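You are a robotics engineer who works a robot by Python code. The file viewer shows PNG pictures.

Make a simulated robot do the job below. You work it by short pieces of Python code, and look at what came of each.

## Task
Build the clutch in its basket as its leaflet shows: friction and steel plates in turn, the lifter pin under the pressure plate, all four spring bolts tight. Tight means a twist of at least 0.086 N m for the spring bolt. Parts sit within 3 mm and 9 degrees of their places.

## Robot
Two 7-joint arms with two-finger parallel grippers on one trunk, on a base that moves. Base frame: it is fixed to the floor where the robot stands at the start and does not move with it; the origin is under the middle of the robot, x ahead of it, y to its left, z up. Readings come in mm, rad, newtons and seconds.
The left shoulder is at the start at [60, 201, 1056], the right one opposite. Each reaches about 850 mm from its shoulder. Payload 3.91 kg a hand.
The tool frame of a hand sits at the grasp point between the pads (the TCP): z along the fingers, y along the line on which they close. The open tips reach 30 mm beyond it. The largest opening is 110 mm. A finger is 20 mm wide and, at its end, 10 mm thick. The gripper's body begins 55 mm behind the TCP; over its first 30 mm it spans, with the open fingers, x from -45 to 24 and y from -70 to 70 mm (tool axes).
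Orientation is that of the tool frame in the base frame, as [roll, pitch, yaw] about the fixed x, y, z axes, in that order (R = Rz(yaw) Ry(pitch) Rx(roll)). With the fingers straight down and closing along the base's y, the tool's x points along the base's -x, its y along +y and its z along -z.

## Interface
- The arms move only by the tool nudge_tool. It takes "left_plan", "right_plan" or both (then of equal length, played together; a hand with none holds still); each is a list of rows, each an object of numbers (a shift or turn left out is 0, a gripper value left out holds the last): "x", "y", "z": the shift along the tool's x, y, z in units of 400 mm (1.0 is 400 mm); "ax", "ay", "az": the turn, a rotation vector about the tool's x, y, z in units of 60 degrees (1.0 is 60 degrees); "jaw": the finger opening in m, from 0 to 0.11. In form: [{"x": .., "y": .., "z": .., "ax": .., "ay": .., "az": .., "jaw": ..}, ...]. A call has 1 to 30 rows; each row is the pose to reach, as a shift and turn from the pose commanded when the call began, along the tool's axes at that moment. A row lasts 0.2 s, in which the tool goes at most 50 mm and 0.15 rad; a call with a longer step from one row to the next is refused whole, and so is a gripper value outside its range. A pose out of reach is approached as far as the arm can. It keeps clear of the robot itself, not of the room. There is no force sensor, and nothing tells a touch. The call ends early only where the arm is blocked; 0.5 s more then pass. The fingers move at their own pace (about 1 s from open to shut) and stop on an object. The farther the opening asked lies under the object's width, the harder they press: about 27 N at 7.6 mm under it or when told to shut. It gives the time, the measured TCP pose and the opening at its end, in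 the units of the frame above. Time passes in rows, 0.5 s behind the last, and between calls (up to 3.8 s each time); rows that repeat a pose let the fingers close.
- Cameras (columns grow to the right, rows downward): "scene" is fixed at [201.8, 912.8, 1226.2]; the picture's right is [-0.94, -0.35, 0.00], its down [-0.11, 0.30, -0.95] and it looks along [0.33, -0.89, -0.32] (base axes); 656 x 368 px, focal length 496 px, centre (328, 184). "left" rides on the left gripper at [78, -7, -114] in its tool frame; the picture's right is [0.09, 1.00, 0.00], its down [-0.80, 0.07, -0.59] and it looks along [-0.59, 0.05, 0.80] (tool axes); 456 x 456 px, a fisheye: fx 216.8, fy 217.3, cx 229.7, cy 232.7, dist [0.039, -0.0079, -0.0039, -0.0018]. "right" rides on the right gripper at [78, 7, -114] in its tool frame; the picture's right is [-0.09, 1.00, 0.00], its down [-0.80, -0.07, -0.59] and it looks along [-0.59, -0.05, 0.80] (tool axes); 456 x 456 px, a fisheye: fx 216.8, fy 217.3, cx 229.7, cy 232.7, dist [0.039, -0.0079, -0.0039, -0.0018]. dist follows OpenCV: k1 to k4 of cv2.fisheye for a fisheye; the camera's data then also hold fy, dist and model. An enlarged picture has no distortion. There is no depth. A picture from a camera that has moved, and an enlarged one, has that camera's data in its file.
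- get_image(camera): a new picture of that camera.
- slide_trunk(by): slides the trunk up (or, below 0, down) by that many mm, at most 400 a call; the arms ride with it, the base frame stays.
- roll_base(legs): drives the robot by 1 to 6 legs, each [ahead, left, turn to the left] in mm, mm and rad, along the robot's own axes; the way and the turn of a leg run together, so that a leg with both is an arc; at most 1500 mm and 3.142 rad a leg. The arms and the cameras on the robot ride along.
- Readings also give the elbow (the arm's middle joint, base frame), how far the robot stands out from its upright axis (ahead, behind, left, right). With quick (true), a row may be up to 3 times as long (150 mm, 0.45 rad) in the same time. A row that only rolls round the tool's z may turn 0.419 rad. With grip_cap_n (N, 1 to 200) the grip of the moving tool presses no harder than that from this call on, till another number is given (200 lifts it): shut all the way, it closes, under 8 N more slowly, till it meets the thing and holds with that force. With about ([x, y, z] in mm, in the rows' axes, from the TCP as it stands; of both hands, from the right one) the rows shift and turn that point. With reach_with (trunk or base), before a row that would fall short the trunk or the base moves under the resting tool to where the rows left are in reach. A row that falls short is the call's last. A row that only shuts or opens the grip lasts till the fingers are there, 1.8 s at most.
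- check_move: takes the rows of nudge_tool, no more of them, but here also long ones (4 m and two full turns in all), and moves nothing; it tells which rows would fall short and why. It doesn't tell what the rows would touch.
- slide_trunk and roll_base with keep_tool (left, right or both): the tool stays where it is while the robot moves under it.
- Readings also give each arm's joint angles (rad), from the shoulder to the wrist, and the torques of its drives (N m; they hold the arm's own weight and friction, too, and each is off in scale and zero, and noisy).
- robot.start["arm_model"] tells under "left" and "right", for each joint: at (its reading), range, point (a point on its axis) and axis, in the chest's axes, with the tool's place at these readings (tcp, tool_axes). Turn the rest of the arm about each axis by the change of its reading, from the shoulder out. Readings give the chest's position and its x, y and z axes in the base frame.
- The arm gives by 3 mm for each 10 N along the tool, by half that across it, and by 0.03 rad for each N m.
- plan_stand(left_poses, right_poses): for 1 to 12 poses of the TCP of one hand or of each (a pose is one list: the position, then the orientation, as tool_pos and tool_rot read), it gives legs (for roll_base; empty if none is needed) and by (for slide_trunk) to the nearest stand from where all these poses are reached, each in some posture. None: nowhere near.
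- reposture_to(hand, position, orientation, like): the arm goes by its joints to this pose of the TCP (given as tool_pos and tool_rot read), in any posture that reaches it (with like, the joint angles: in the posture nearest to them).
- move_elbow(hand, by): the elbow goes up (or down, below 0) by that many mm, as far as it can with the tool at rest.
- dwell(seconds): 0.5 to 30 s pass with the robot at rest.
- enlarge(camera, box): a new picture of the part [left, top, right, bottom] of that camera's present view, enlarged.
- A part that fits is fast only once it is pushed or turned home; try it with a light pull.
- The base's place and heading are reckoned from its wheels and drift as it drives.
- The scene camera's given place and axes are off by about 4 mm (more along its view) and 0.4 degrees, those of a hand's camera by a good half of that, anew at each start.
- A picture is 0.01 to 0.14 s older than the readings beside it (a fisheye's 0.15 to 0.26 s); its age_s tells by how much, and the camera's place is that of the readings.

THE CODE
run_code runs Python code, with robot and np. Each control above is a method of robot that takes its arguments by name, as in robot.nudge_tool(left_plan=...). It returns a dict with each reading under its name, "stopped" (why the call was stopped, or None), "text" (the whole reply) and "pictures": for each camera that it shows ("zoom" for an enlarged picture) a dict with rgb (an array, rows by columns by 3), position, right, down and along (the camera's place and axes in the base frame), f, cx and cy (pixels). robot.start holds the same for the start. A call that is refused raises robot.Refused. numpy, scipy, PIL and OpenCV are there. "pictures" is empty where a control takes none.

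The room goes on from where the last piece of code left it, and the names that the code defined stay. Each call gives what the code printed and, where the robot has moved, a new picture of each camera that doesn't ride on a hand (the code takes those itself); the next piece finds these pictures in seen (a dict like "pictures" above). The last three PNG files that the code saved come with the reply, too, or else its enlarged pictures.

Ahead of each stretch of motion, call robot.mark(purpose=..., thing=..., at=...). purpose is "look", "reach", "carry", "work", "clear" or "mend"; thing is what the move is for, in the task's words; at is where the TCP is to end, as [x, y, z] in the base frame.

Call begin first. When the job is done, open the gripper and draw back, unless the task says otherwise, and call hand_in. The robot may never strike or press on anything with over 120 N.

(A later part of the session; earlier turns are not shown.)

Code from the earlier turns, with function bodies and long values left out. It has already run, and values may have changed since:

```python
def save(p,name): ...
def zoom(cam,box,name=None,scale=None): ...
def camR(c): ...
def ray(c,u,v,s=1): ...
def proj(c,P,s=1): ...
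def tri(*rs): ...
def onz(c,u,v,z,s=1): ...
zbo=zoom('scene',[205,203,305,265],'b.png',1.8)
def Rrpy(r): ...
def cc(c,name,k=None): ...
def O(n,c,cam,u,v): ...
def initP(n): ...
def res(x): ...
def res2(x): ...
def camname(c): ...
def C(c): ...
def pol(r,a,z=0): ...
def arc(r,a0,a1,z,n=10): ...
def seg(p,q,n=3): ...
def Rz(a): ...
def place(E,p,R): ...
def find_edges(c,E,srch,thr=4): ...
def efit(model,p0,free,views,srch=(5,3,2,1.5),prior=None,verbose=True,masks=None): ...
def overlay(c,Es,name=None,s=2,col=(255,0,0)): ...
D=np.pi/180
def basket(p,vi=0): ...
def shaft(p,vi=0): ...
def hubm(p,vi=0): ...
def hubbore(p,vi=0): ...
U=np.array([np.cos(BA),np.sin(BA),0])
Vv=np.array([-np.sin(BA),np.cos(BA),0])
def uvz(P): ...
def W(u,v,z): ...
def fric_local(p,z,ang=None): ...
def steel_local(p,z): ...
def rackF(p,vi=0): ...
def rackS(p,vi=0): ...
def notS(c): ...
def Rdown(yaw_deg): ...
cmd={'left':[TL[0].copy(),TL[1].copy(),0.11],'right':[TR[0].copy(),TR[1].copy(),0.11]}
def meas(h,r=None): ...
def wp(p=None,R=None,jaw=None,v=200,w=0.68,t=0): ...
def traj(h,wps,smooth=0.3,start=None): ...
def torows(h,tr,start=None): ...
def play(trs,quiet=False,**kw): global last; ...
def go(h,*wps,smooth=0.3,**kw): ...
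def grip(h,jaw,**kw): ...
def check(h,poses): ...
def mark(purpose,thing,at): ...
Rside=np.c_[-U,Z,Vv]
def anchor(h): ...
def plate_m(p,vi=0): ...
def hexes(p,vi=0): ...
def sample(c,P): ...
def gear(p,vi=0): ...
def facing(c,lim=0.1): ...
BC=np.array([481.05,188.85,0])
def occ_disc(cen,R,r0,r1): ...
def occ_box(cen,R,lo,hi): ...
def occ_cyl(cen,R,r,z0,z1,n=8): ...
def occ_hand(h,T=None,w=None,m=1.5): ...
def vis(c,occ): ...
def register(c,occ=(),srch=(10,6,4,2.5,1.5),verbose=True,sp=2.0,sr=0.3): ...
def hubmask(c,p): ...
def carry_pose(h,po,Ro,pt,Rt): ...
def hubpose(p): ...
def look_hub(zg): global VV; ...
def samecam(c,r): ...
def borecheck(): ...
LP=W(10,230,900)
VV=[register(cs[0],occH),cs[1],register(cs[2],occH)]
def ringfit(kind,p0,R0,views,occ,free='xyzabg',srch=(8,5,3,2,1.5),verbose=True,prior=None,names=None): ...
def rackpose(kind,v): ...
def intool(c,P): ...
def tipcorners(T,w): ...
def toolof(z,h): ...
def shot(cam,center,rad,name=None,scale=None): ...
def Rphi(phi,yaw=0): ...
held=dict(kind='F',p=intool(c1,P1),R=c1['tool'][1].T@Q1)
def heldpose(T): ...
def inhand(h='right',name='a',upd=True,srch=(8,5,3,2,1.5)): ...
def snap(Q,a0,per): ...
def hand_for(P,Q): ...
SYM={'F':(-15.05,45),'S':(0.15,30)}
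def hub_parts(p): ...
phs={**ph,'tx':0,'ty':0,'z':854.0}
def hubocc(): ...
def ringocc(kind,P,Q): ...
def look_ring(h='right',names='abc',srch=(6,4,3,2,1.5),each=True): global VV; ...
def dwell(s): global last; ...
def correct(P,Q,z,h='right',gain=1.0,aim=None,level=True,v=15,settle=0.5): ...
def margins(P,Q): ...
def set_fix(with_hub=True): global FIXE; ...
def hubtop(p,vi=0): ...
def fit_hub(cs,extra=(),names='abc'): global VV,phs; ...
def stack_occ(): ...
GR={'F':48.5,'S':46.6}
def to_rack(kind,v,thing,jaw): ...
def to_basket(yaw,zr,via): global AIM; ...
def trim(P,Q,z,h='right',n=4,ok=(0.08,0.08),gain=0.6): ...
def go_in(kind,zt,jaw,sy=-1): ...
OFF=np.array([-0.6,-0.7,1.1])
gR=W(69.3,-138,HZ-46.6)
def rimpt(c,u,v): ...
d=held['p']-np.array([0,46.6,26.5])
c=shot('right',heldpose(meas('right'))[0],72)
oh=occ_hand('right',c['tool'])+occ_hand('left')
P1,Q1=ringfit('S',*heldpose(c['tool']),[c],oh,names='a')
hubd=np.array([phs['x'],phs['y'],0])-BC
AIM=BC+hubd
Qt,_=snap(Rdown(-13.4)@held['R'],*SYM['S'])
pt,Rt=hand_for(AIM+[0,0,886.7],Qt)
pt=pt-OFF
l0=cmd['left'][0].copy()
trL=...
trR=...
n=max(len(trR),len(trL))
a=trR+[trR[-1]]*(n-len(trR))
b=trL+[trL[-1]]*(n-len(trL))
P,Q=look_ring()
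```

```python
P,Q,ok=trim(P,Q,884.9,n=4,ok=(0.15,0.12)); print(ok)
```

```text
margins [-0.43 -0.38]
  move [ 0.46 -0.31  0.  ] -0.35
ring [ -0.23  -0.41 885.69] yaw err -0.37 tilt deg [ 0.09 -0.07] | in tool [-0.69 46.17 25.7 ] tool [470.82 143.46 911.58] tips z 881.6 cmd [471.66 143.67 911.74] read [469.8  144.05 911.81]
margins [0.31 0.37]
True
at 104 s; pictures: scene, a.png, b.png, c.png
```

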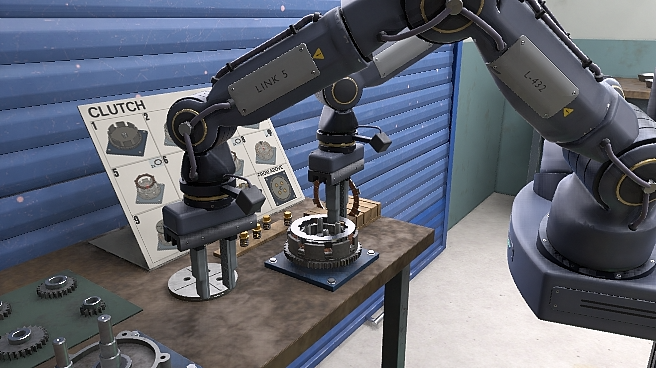

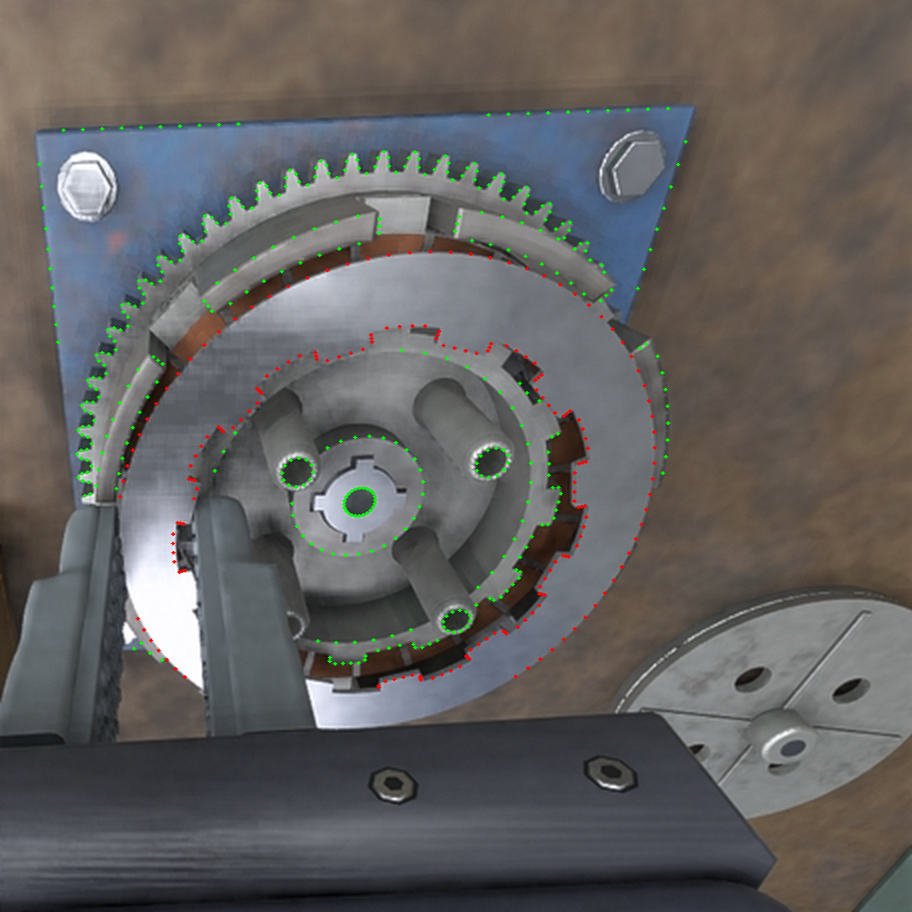

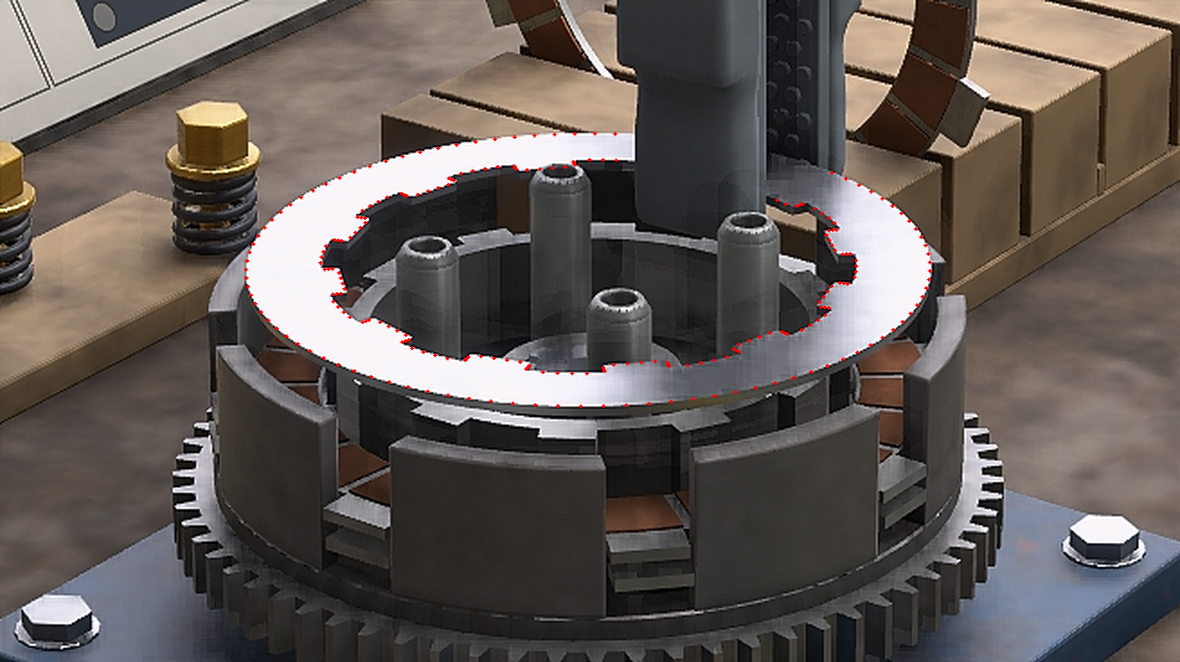

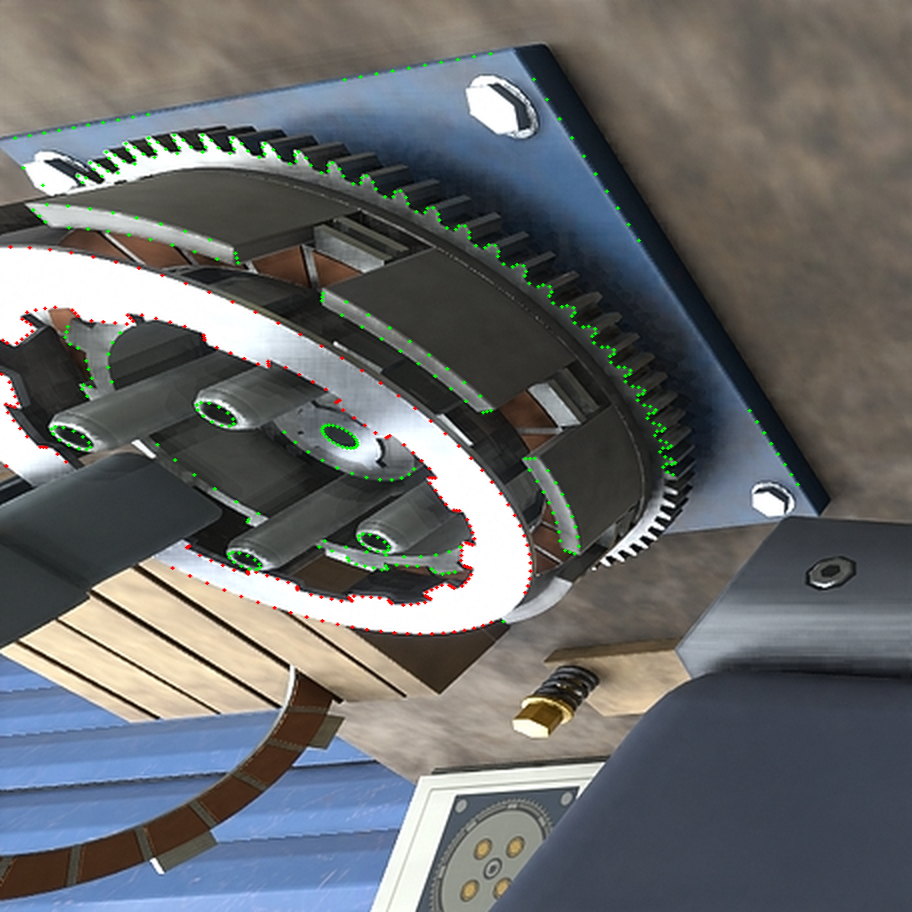

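```python
grip('right',0.022); dwell(0.5)
cs=[shot('right',BC+[0,0,875],80,'a.png'),shot('scene',BC+[0,0,870],90,'b.png'),shot('left',BC+[0,0,878],88,'c.png')]
p=fit_hub(cs,names='')
oh=occ_hand('left')+occ_hand('right')+hubocc()
Ps,Qs=ringfit('S',BC+[0,0,866.6],Rz((phs['a']+15)*D),VV,oh+stack_occ(),srch=(4,3,2,1.5)); print(Ps-BC,Qs[:,2])
```

```text
right t 104.7 pos [469.7 143.9 913. ] err [-1.96  0.23  1.26] rot err deg [-0.01  0.1  -0.2 ] jaw 22.0 q [-0.89  1.14 -0.35  1.2   0.06  1.06  0.87]
{'x': 480.84, 'y': 188.47, 'z': 854.06, 'a': -13.49, 'tx': 0.16, 'ty': -0.07} n 540 med 0.28
hub offset [-0.21 -0.38]
{'x': 0.25, 'y': -0.48, 'z': -0.11, 'a': 0.1, 'b': 0.02, 'g': -0.11} n 209 med 0.28
[  0.25  -0.48 866.49] [ 0. -0.  1.]
at 105 s; pictures: scene, a.png, b.png, c.png
```

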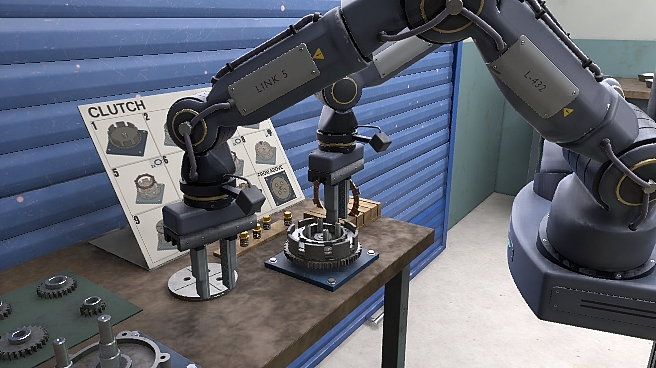

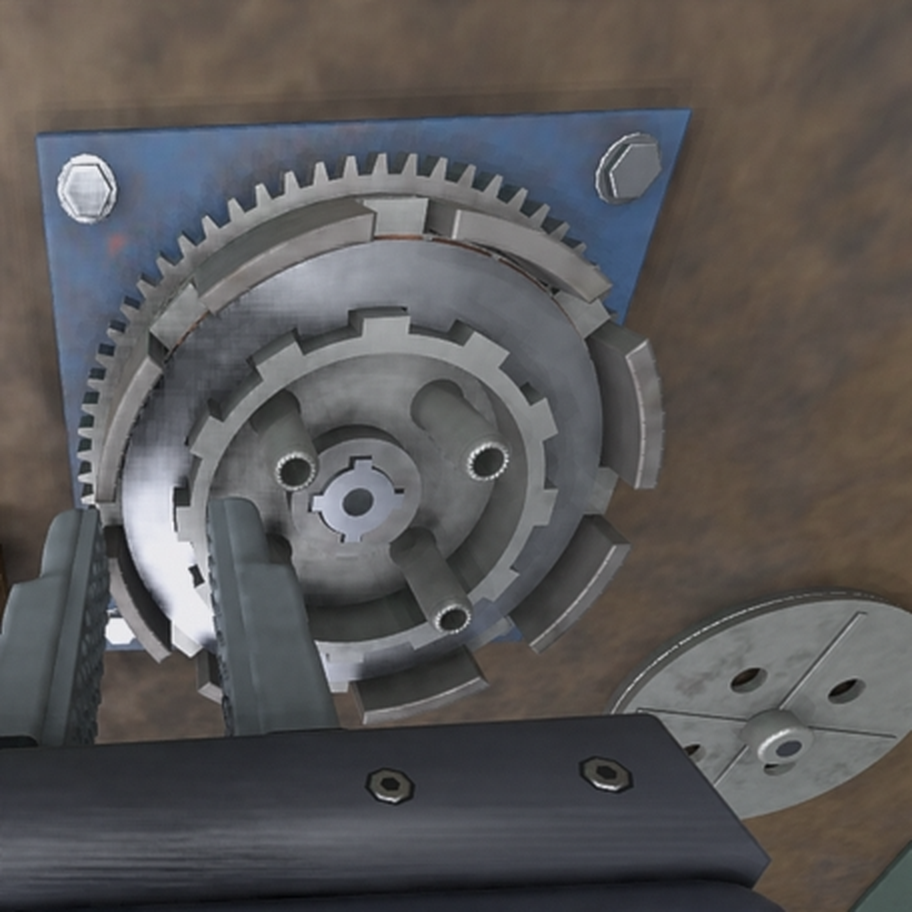

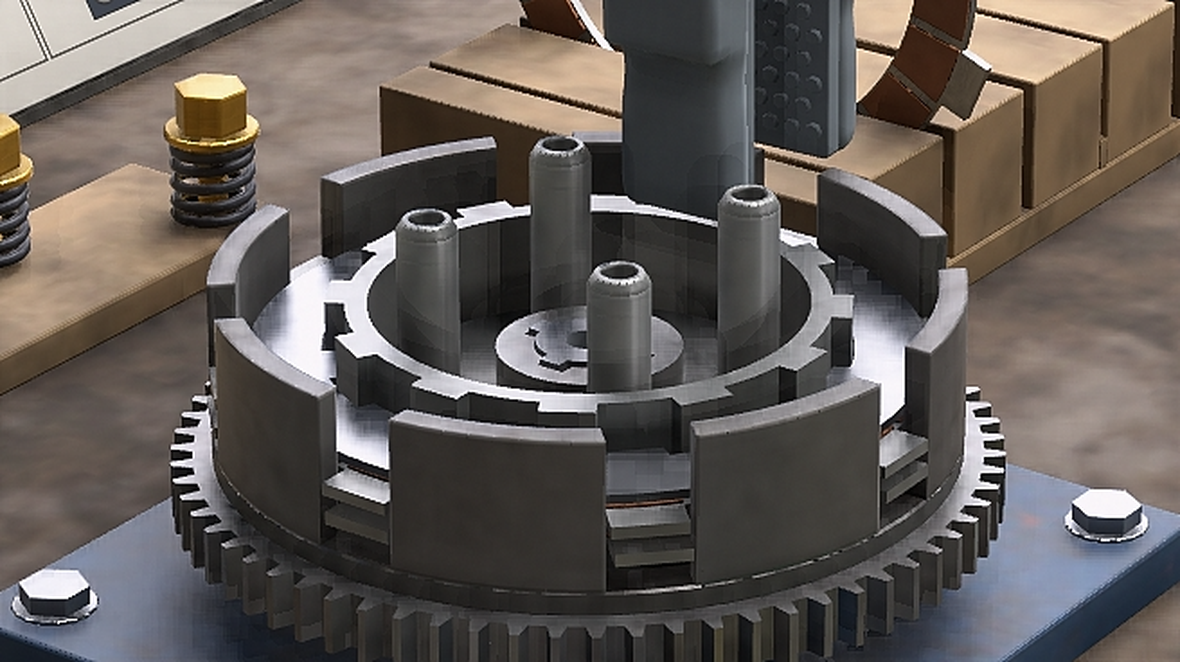

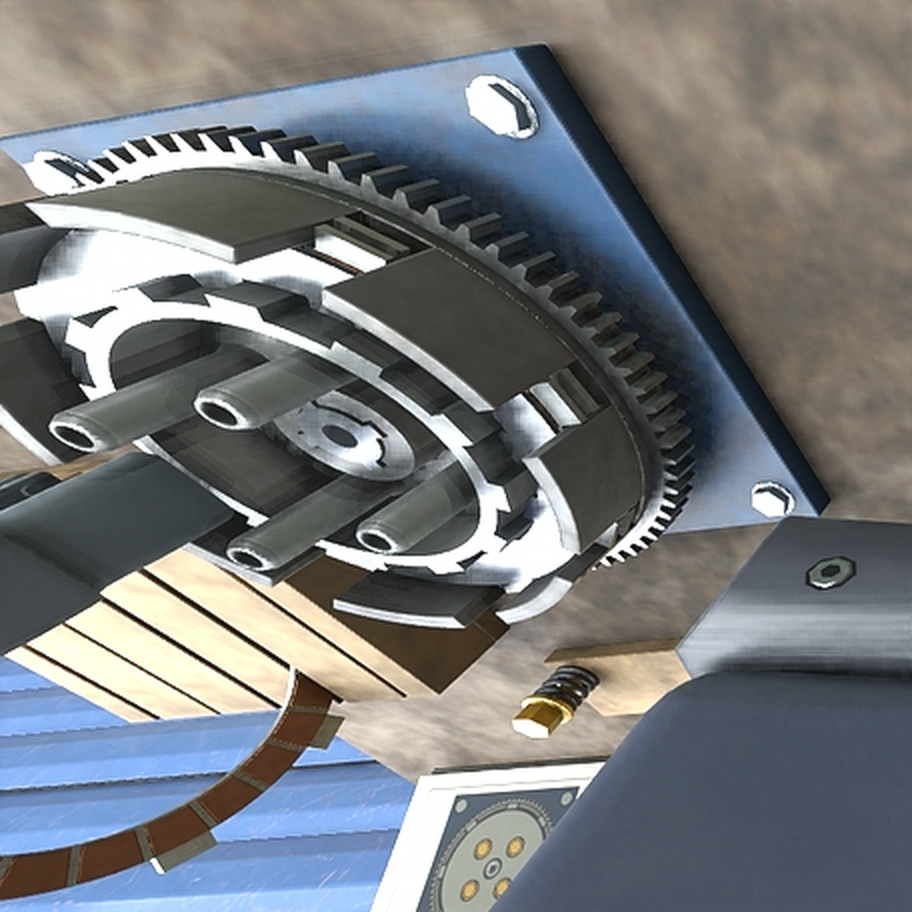

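```python
def to_rack2(kind,v,thing,jaw):
    Pr,Qr=rackpose(kind,v); g=Pr+[0,0,GR[kind]]-26*Vv+1.0*U
    p0=cmd['right'][0].copy()
    tr=traj('right',[wp(p0+[0,0,18],v=70),wp(p0+[0,0,55],v=150),wp(W(15,-75,1005),Rphi(80),v=200),wp(W(50,-180,1015),Rphi(42,0),jaw,v=200),wp(g-45*Vv+[0,0,22],Rphi(8),v=200),wp(g-30*Vv,Rside,v=120),wp(g-14*Vv,v=70)])
    mark('reach',thing,g)
    play({'right':tr}); dwell(0.5)
    c1=shot('right',Pr+[0,0,15],75)
    P1,Q1=ringfit(kind,Pr,Qr,[c1],occ_hand('right',c1['tool']),names='a',free='xyzg')
    print(uvz(P1),'in tool',intool(c1,P1),Q1[:,2]@c1['tool'][1],'tool',uvz(c1['tool'][0]),'cmd',uvz(cmd['right'][0]))
    c2=shot('scene',Pr+[0,0,20],90,'b.png')
    held.update(kind=kind,p=intool(c1,P1),R=c1['tool'][1].T@Q1)
to_rack2('F',-140,'friction plate',0.026)
```

```text
right t 109.2 pos [501.9  -3.4 935.3] err [-0.27 -0.24  1.64] rot err deg [-0.03 -0.05  0.01] jaw 25.7 q [ 0.58  1.14  0.62  1.8   1.22  0.73 -1.23]
{'x': 0.64, 'y': 1.52, 'z': 1.98, 'g': -0.08} n 134 med 0.23
[  69.32 -138.36  887.14] in tool [  0.27 -48.5   41.29] [0. 0. 1.] tool [  69.4  -179.6   935.68] cmd [  70.1  -180.    933.66]
at 110 s; pictures: scene, a.png, b.png
```

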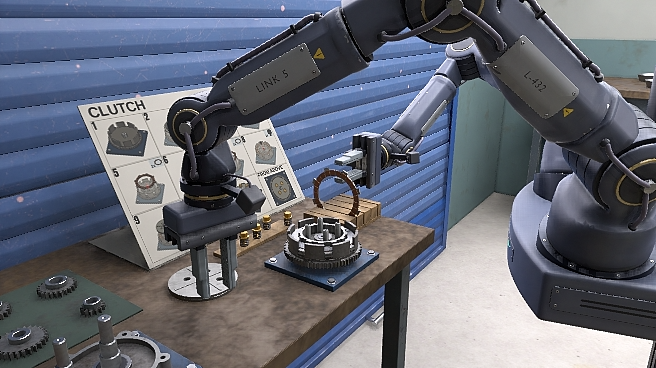

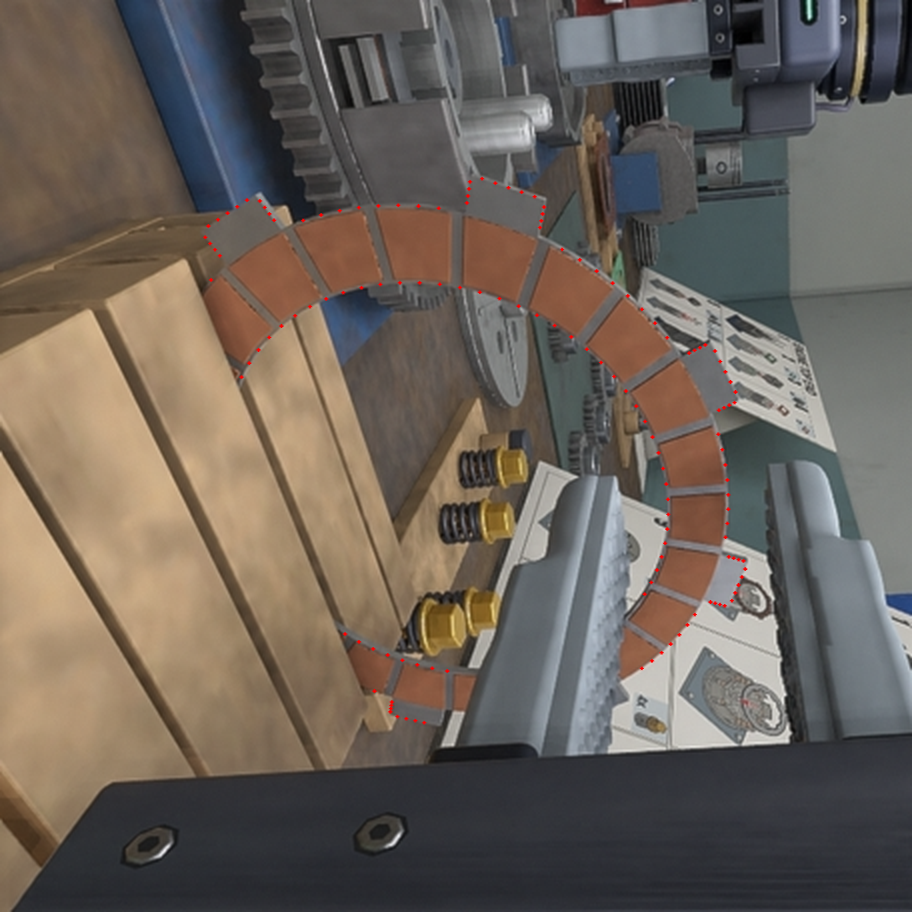

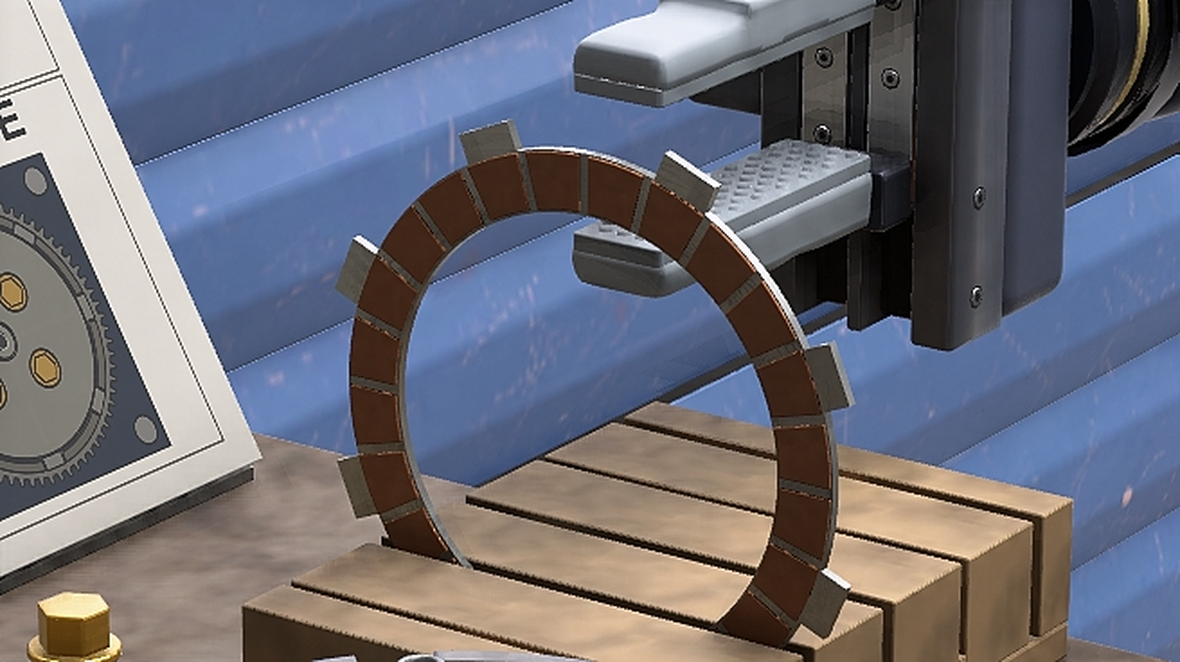

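```python
R_in=held['R'].copy()
held['p'][0]-=0.67
go_in('F',26.0,0.021)
```

```text
[-0.    0.4  15.29]
right t 111.1 pos [505.   10.6 935.7] err [-1.13 -1.01  1.64] rot err deg [-0.07  0.02  0.01] jaw 21.1 q [ 0.55  1.16  0.63  1.79  1.25  0.7  -1.24]
right t 111.9 pos [505.2  10.6 935.6] err [-0.93 -1.01  1.54] rot err deg [-0.15  0.16  0.01] jaw 10.5 q [ 0.55  1.16  0.63  1.79  1.25  0.7  -1.24]
{'x': 0.11, 'y': 0.08, 'z': 0.99, 'a': -0.12, 'b': -0.29, 'g': 0.1} n 94 med 0.29
in tool [ -0.48 -47.91  26.1 ] normal [0. 0. 1.] change deg [ 0.04  0.1  -0.31] grip pt z 26.087133566271266
at 112 s; pictures: scene, a.png, b.png, c.png
```

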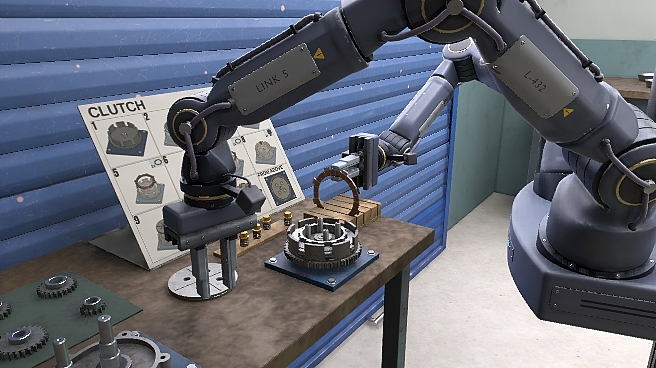

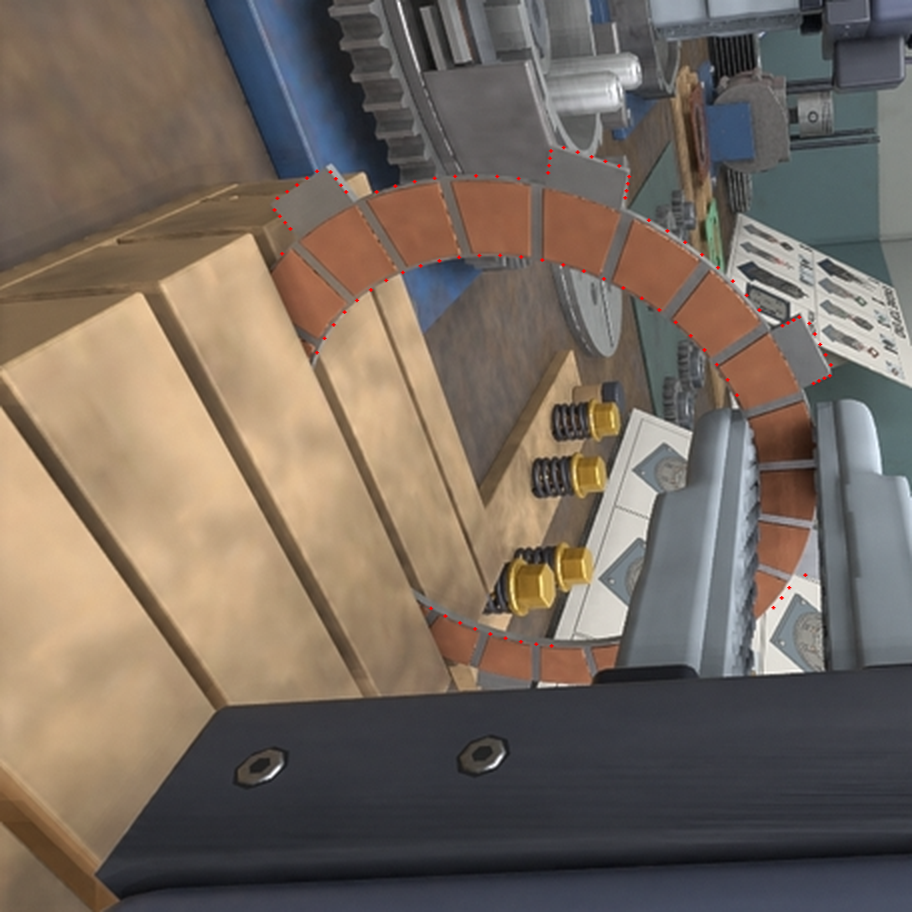

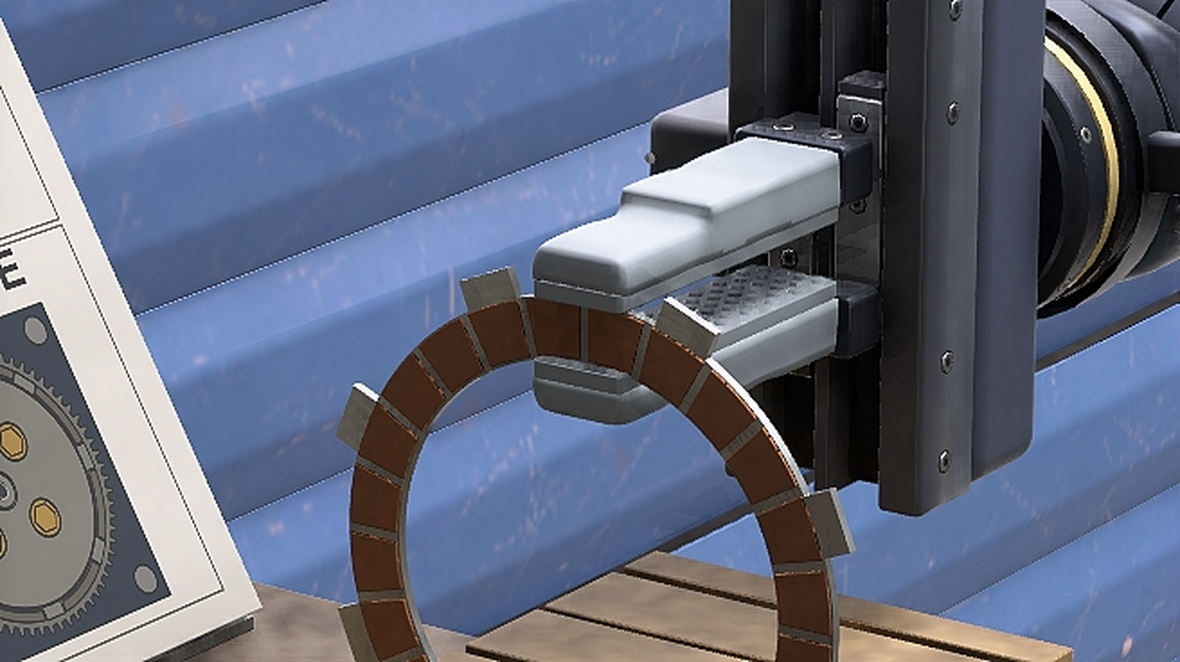

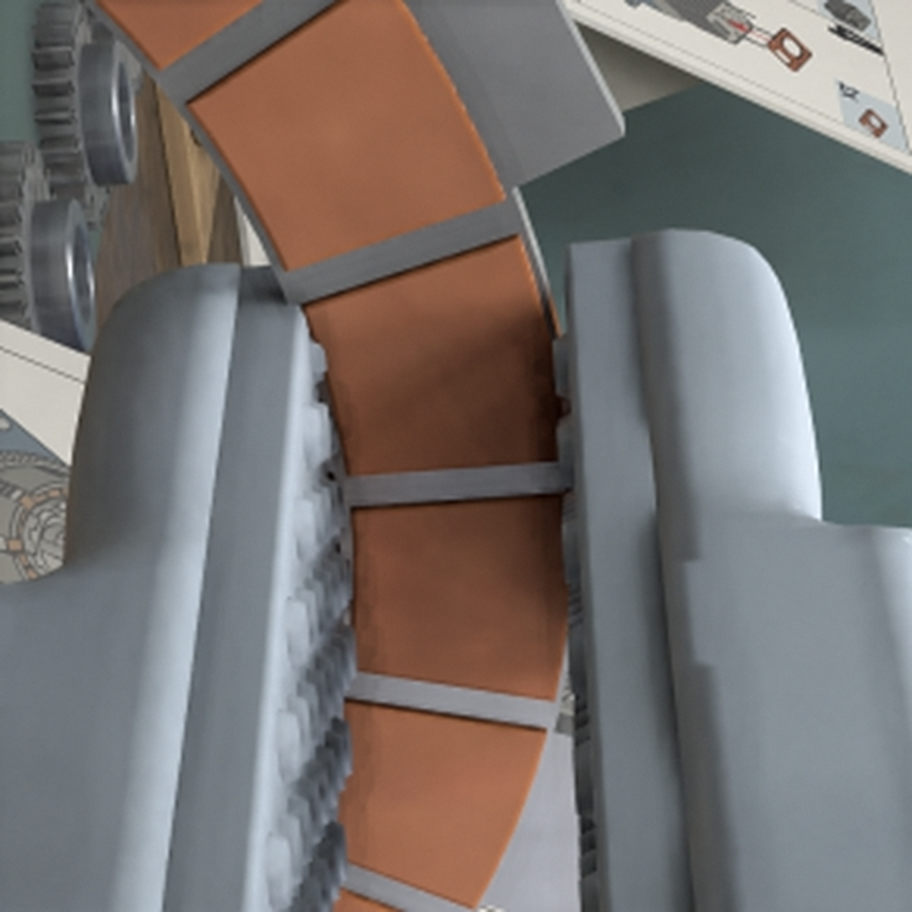

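```python
held['p'][1:]=[-48.7,26.6]
mark('carry','friction plate',W(-19,45,910))
p0=cmd['right'][0].copy()
OFF=np.array([-0.3,-1.0,1.2])
to_basket(7.5,885.6,[wp(p0+[0,0,36],v=80),wp(W(55,-145,1000),Rphi(45),v=150),wp(W(25,-60,1000),Rphi(82,12),v=180)])
inhand()
P,Q=look_ring(); print(margins(P,Q))
zt=P[2]-((VV[0]['tool'][0]+VV[0]['tool'][1]@[0,0,30])[2]-880.8); print(zt)
P,Q,ok=trim(P,Q,zt,n=3,ok=(0.03,0.05)); print(ok)
```

```text
right t 116.6 pos [471.5 236.5 912.5] err [-3.05 -1.44  1.51] rot err deg [-0.21  0.1   0.2 ] jaw 10.4 q [-0.92  1.37 -0.31  0.77  0.07  1.27  0.66]
{'x': 0.15, 'y': 0.0, 'z': -0.51, 'a': -0.14, 'b': 0.06, 'g': -0.23} n 163 med 0.21
in tool [ -0.63 -48.71  27.11] normal [ 0. -0.  1.] change deg [0.13 0.08 0.23] grip pt z 27.21285904037991
{'x': -0.03, 'y': -0.02, 'g': 0.05} n 162 med 0.23
{'x': 0.14, 'y': -0.22, 'g': -0.16} n 198 med 0.41
{'x': -0.02, 'y': 0.21, 'g': 0.05} n 129 med 0.32
ring [ -0.75  -0.55 885.26] yaw err -0.0 tilt deg [0.12 0.26] | in tool [ -0.6  -48.6   26.84] tool [473.33 236.51 911.9 ] tips z 881.9 cmd [474.55 237.94 910.99] read [473.63 237.1  912.12]
(np.float64(-0.329331759558778), np.float64(0.08659479889304744))
884.1658754446203
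margins [-0.33  0.09]
  move [ 0.4   0.24 -1.1 ] -0.0
ring [ -0.35   0.97 884.66] yaw err 0.05 tilt deg [0.09 0.23] | in tool [ -0.56 -48.68  26.95] tool [473.68 238.1  911.41] tips z 881.4 cmd [474.95 238.18 909.89] read [471.88 237.97 912.49]
margins [-0.46 -0.71]
  move [ 0.16 -0.72 -0.49] 0.05
ring [  0.45  -0.28 883.8 ] yaw err 0.05 tilt deg [0.06 0.22] | in tool [ -0.57 -48.67  26.99] tool [474.47 236.86 910.58] tips z 880.6 cmd [475.11 237.46 909.4 ] read [473.35 236.55 910.37]
margins [ 0.04 -0.02]
  move [-0.32  0.08  0.  ] 0.05
ring [ -0.42   0.09 883.76] yaw err 0.03 tilt deg [0.08 0.21] | in tool [ -0.57 -48.69  26.98] tool [473.63 237.23 910.55] tips z 880.6 cmd [474.79 237.54 909.4 ] read [473.44 238.21 910.8 ]
margins [0.14 0.14]
True
at 120 s; pictures: scene, a.png, b.png, c.png
```

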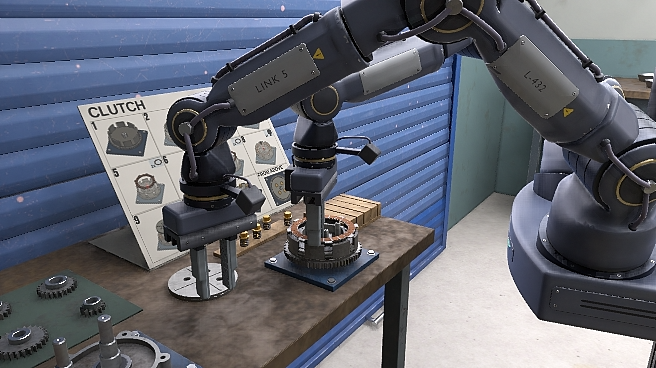

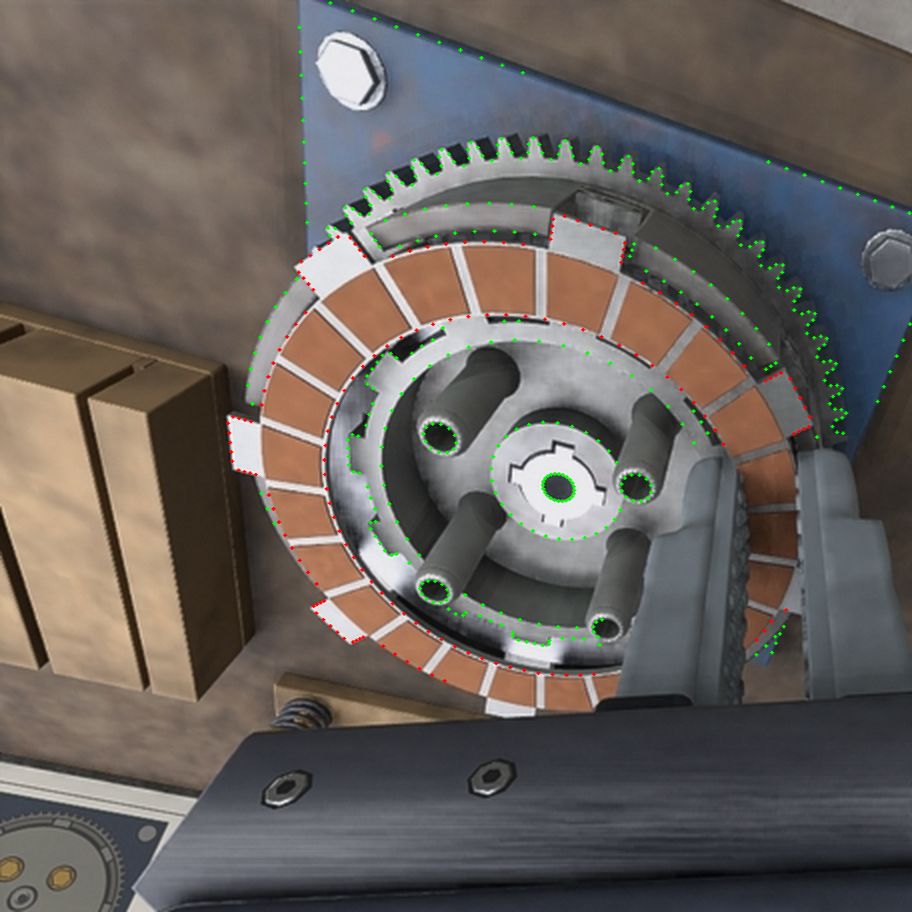

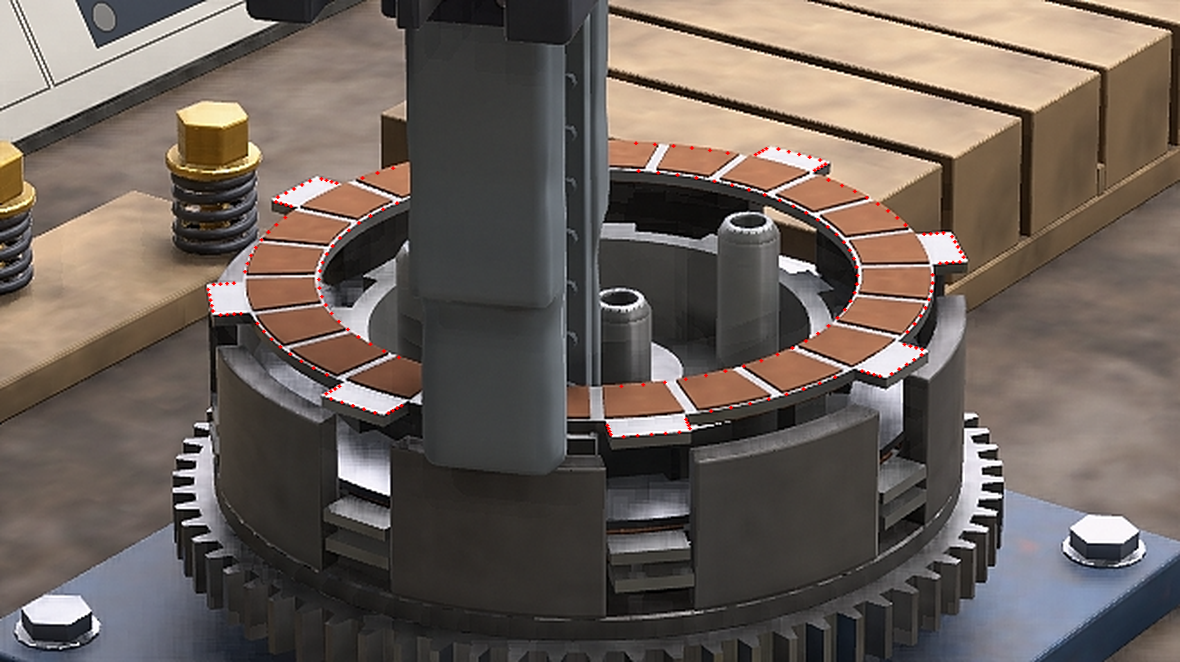

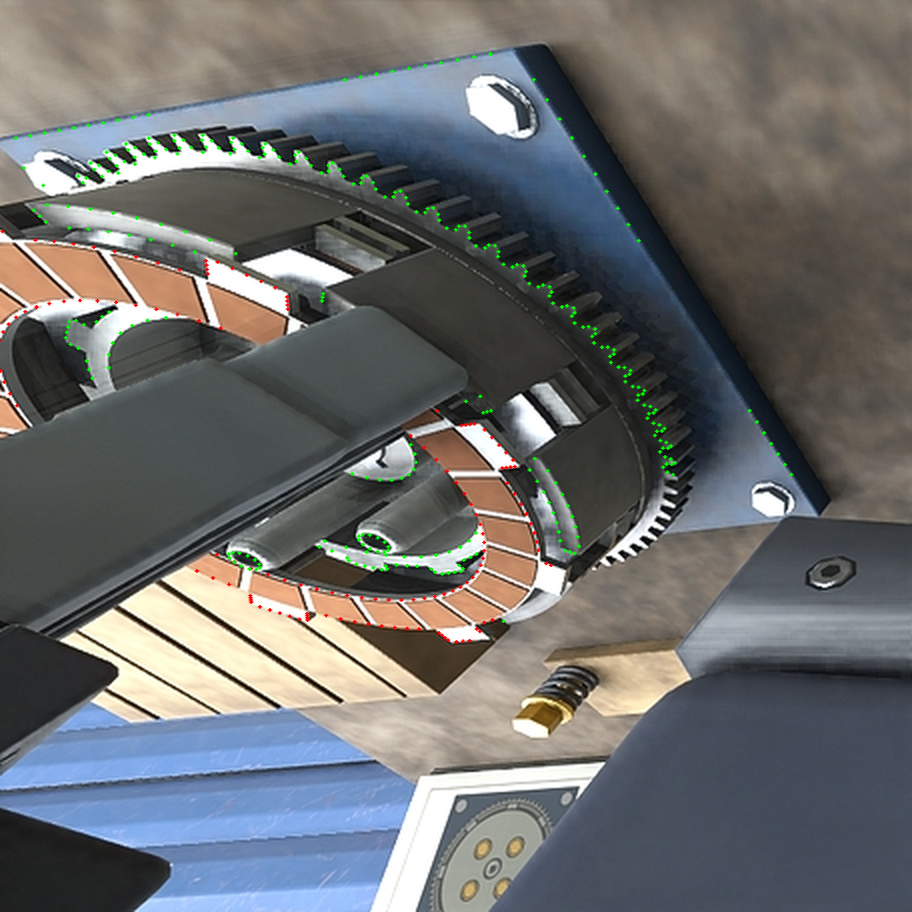

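```python
grip('right',0.0168); dwell(0.5)
cs=[shot('right',BC+[0,0,875],80),shot('scene',BC+[0,0,870],90,'b.png'),shot('left',BC+[0,0,878],88)]
p=fit_hub(cs,names='')
oh=occ_hand('left')+occ_hand('right')+hubocc()
Ps,Qs=ringfit('F',BC+[0,0,869.2],Rz(-15*D),VV,oh+stack_occ(),srch=(4,3,2,1.5)); print(Ps-BC,Qs[:,2])
zbo2=zoom('scene',[200,205,310,267],'a.png',1.8); zbo2['cam']='scene'
for n,(u,v),z in (('pin',(278,408),848),('b1',(470,312),853.7),('b2',(607,233),853.7),('b3',(711,143),853.7),('b4',(939,103),853.7)):
    print(n,uvz(onz(C(zbo),u,v,z,1.8)))
zpin=zoom('scene',[243,125,300,157],'c.png',1.8)
```

```text
right t 121.4 pos [472.8 237.3 911.8] err [-1.99 -0.24  2.4 ] rot err deg [-0.22  0.21  0.2 ] jaw 16.4 q [-0.92  1.38 -0.31  0.76  0.07  1.28  0.66]
{'x': 480.77, 'y': 188.48, 'z': 854.08, 'a': -13.53, 'tx': 0.14, 'ty': -0.01} n 415 med 0.29
hub offset [-0.28 -0.37]
{'x': 0.24, 'y': 0.05, 'z': -0.27, 'a': -0.08, 'b': -0.04, 'g': 0.03} n 275 med 0.27
[  0.24   0.05 868.93] [-0.  0.  1.]
pin [155.13  80.49 848.  ]
b1 [147.41  42.82 853.7 ]
b2 [151.84   4.15 853.7 ]
b3 [165.16 -37.83 853.7 ]
b4 [143.48 -77.42 853.7 ]
at 122 s; pictures: scene, b.png, a.png, c.png
```

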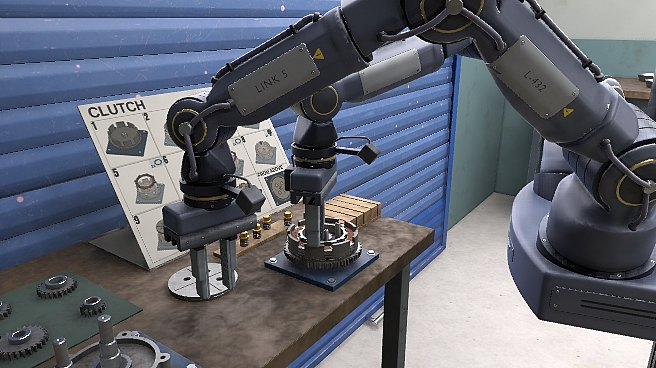

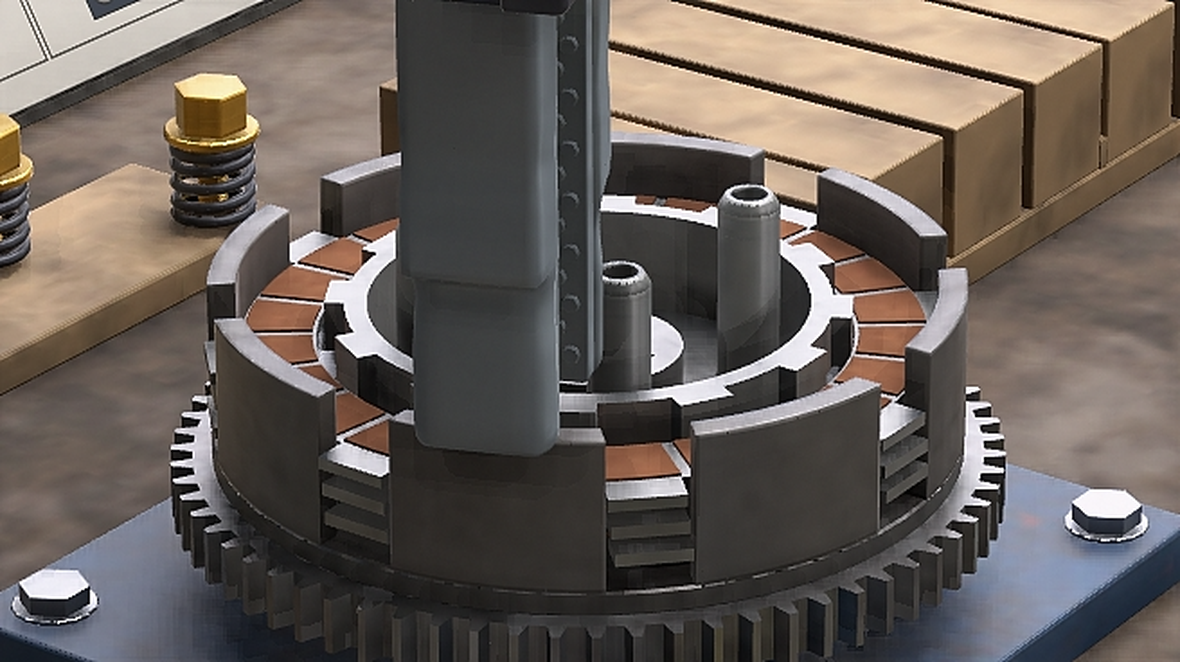

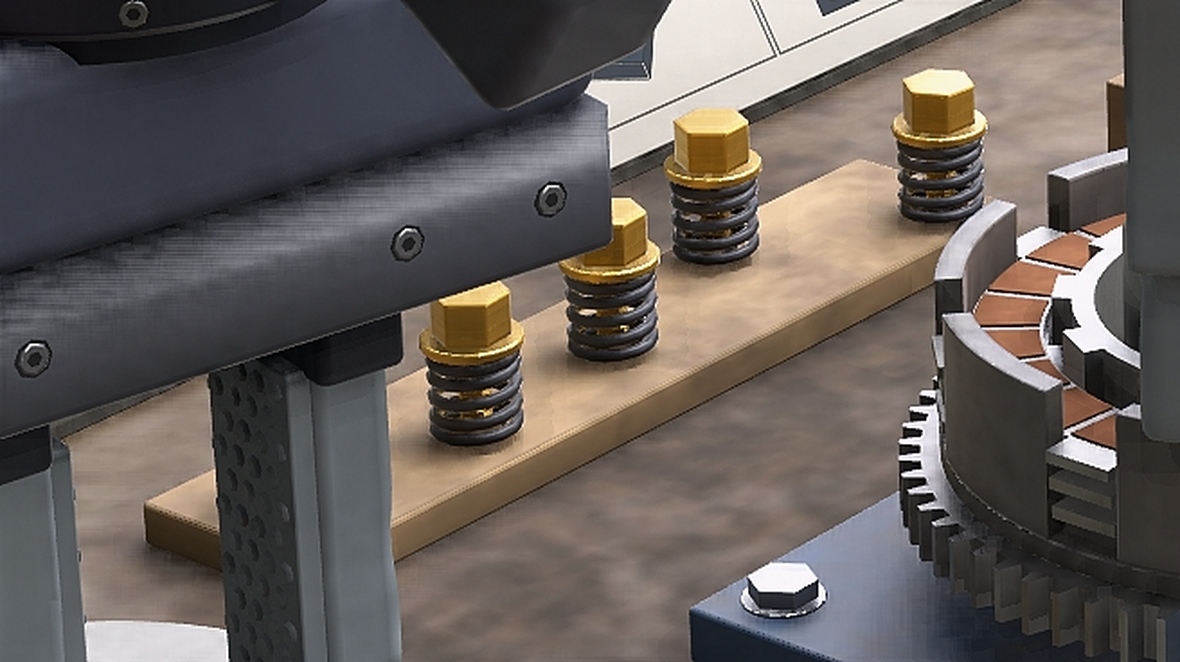

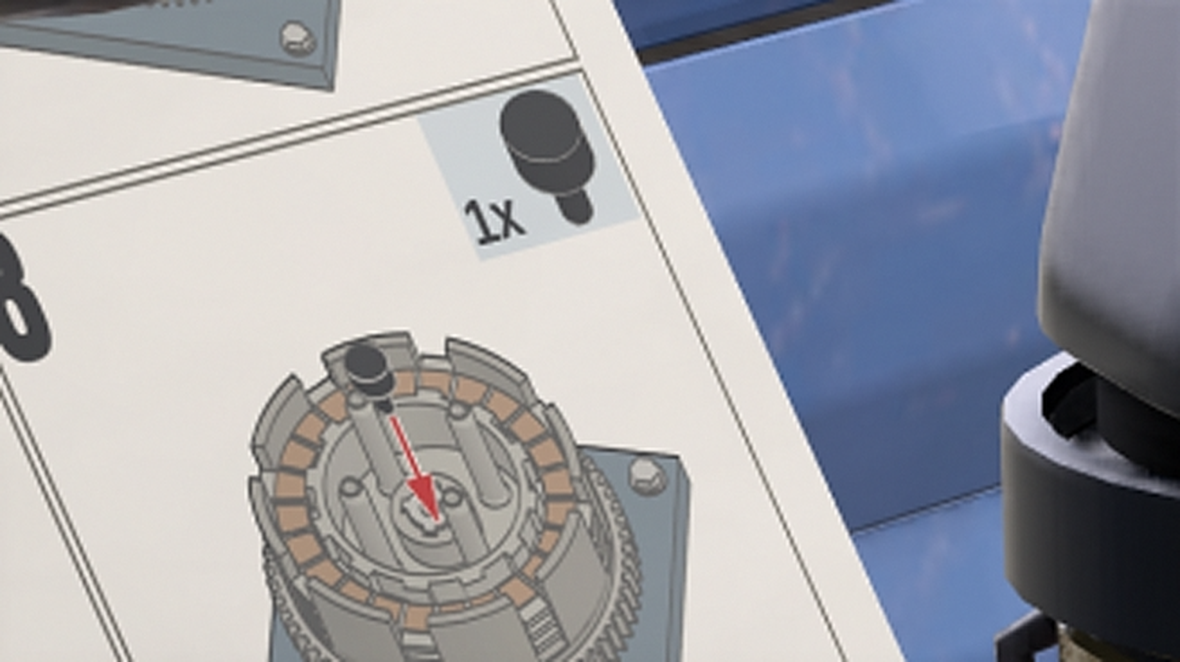

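```python
RP=W(-25,-235,905); PIN=W(156,79,0)
p0=cmd['right'][0].copy(); l0=cmd['left'][0].copy()
trR=traj('right',[wp(p0+[0,0,18],v=70),wp(p0+[0,0,48],v=150),wp(W(-25,-150,950),Rdown(3),0.03,v=200),wp(RP,Rdown(0),v=150)])
trL=traj('left',[wp(t=0.5),wp(W(70,170,930),Rdown(-20),v=150),wp(PIN+[0,0,915]+8*Vv,Rdown(-15),0.028,v=150),wp(PIN+[0,0,888],v=70)])
mark('reach','lifter pin',PIN+[0,0,870])
play({'left':trL,'right':trR}); dwell(0.5)
c1=shot('left',PIN+[0,0,850],32,'a.png'); c2=shot('scene',PIN+[0,0,850],60,'b.png'); c3=shot('right',BC+[0,0,875],88,'c.png')
```

```text
left t 125.3 pos [653.2 224.7 890.2] err [ 1.02 -0.08  2.2 ] rot err deg [-0.04 -0.29 -0.1 ] jaw 28.0 q [ 0.02  1.08  0.03  0.86 -0.4   1.22 -0.13]
right t 125.3 pos [393.6 -33.4 906.7] err [-2.48 -1.73  1.7 ] rot err deg [ 0.09 -0.11 -0.02] jaw 29.4 q [-0.85  0.74 -0.47  1.91 -0.    0.7   0.47]
at 126 s; pictures: scene, a.png, b.png, c.png
```

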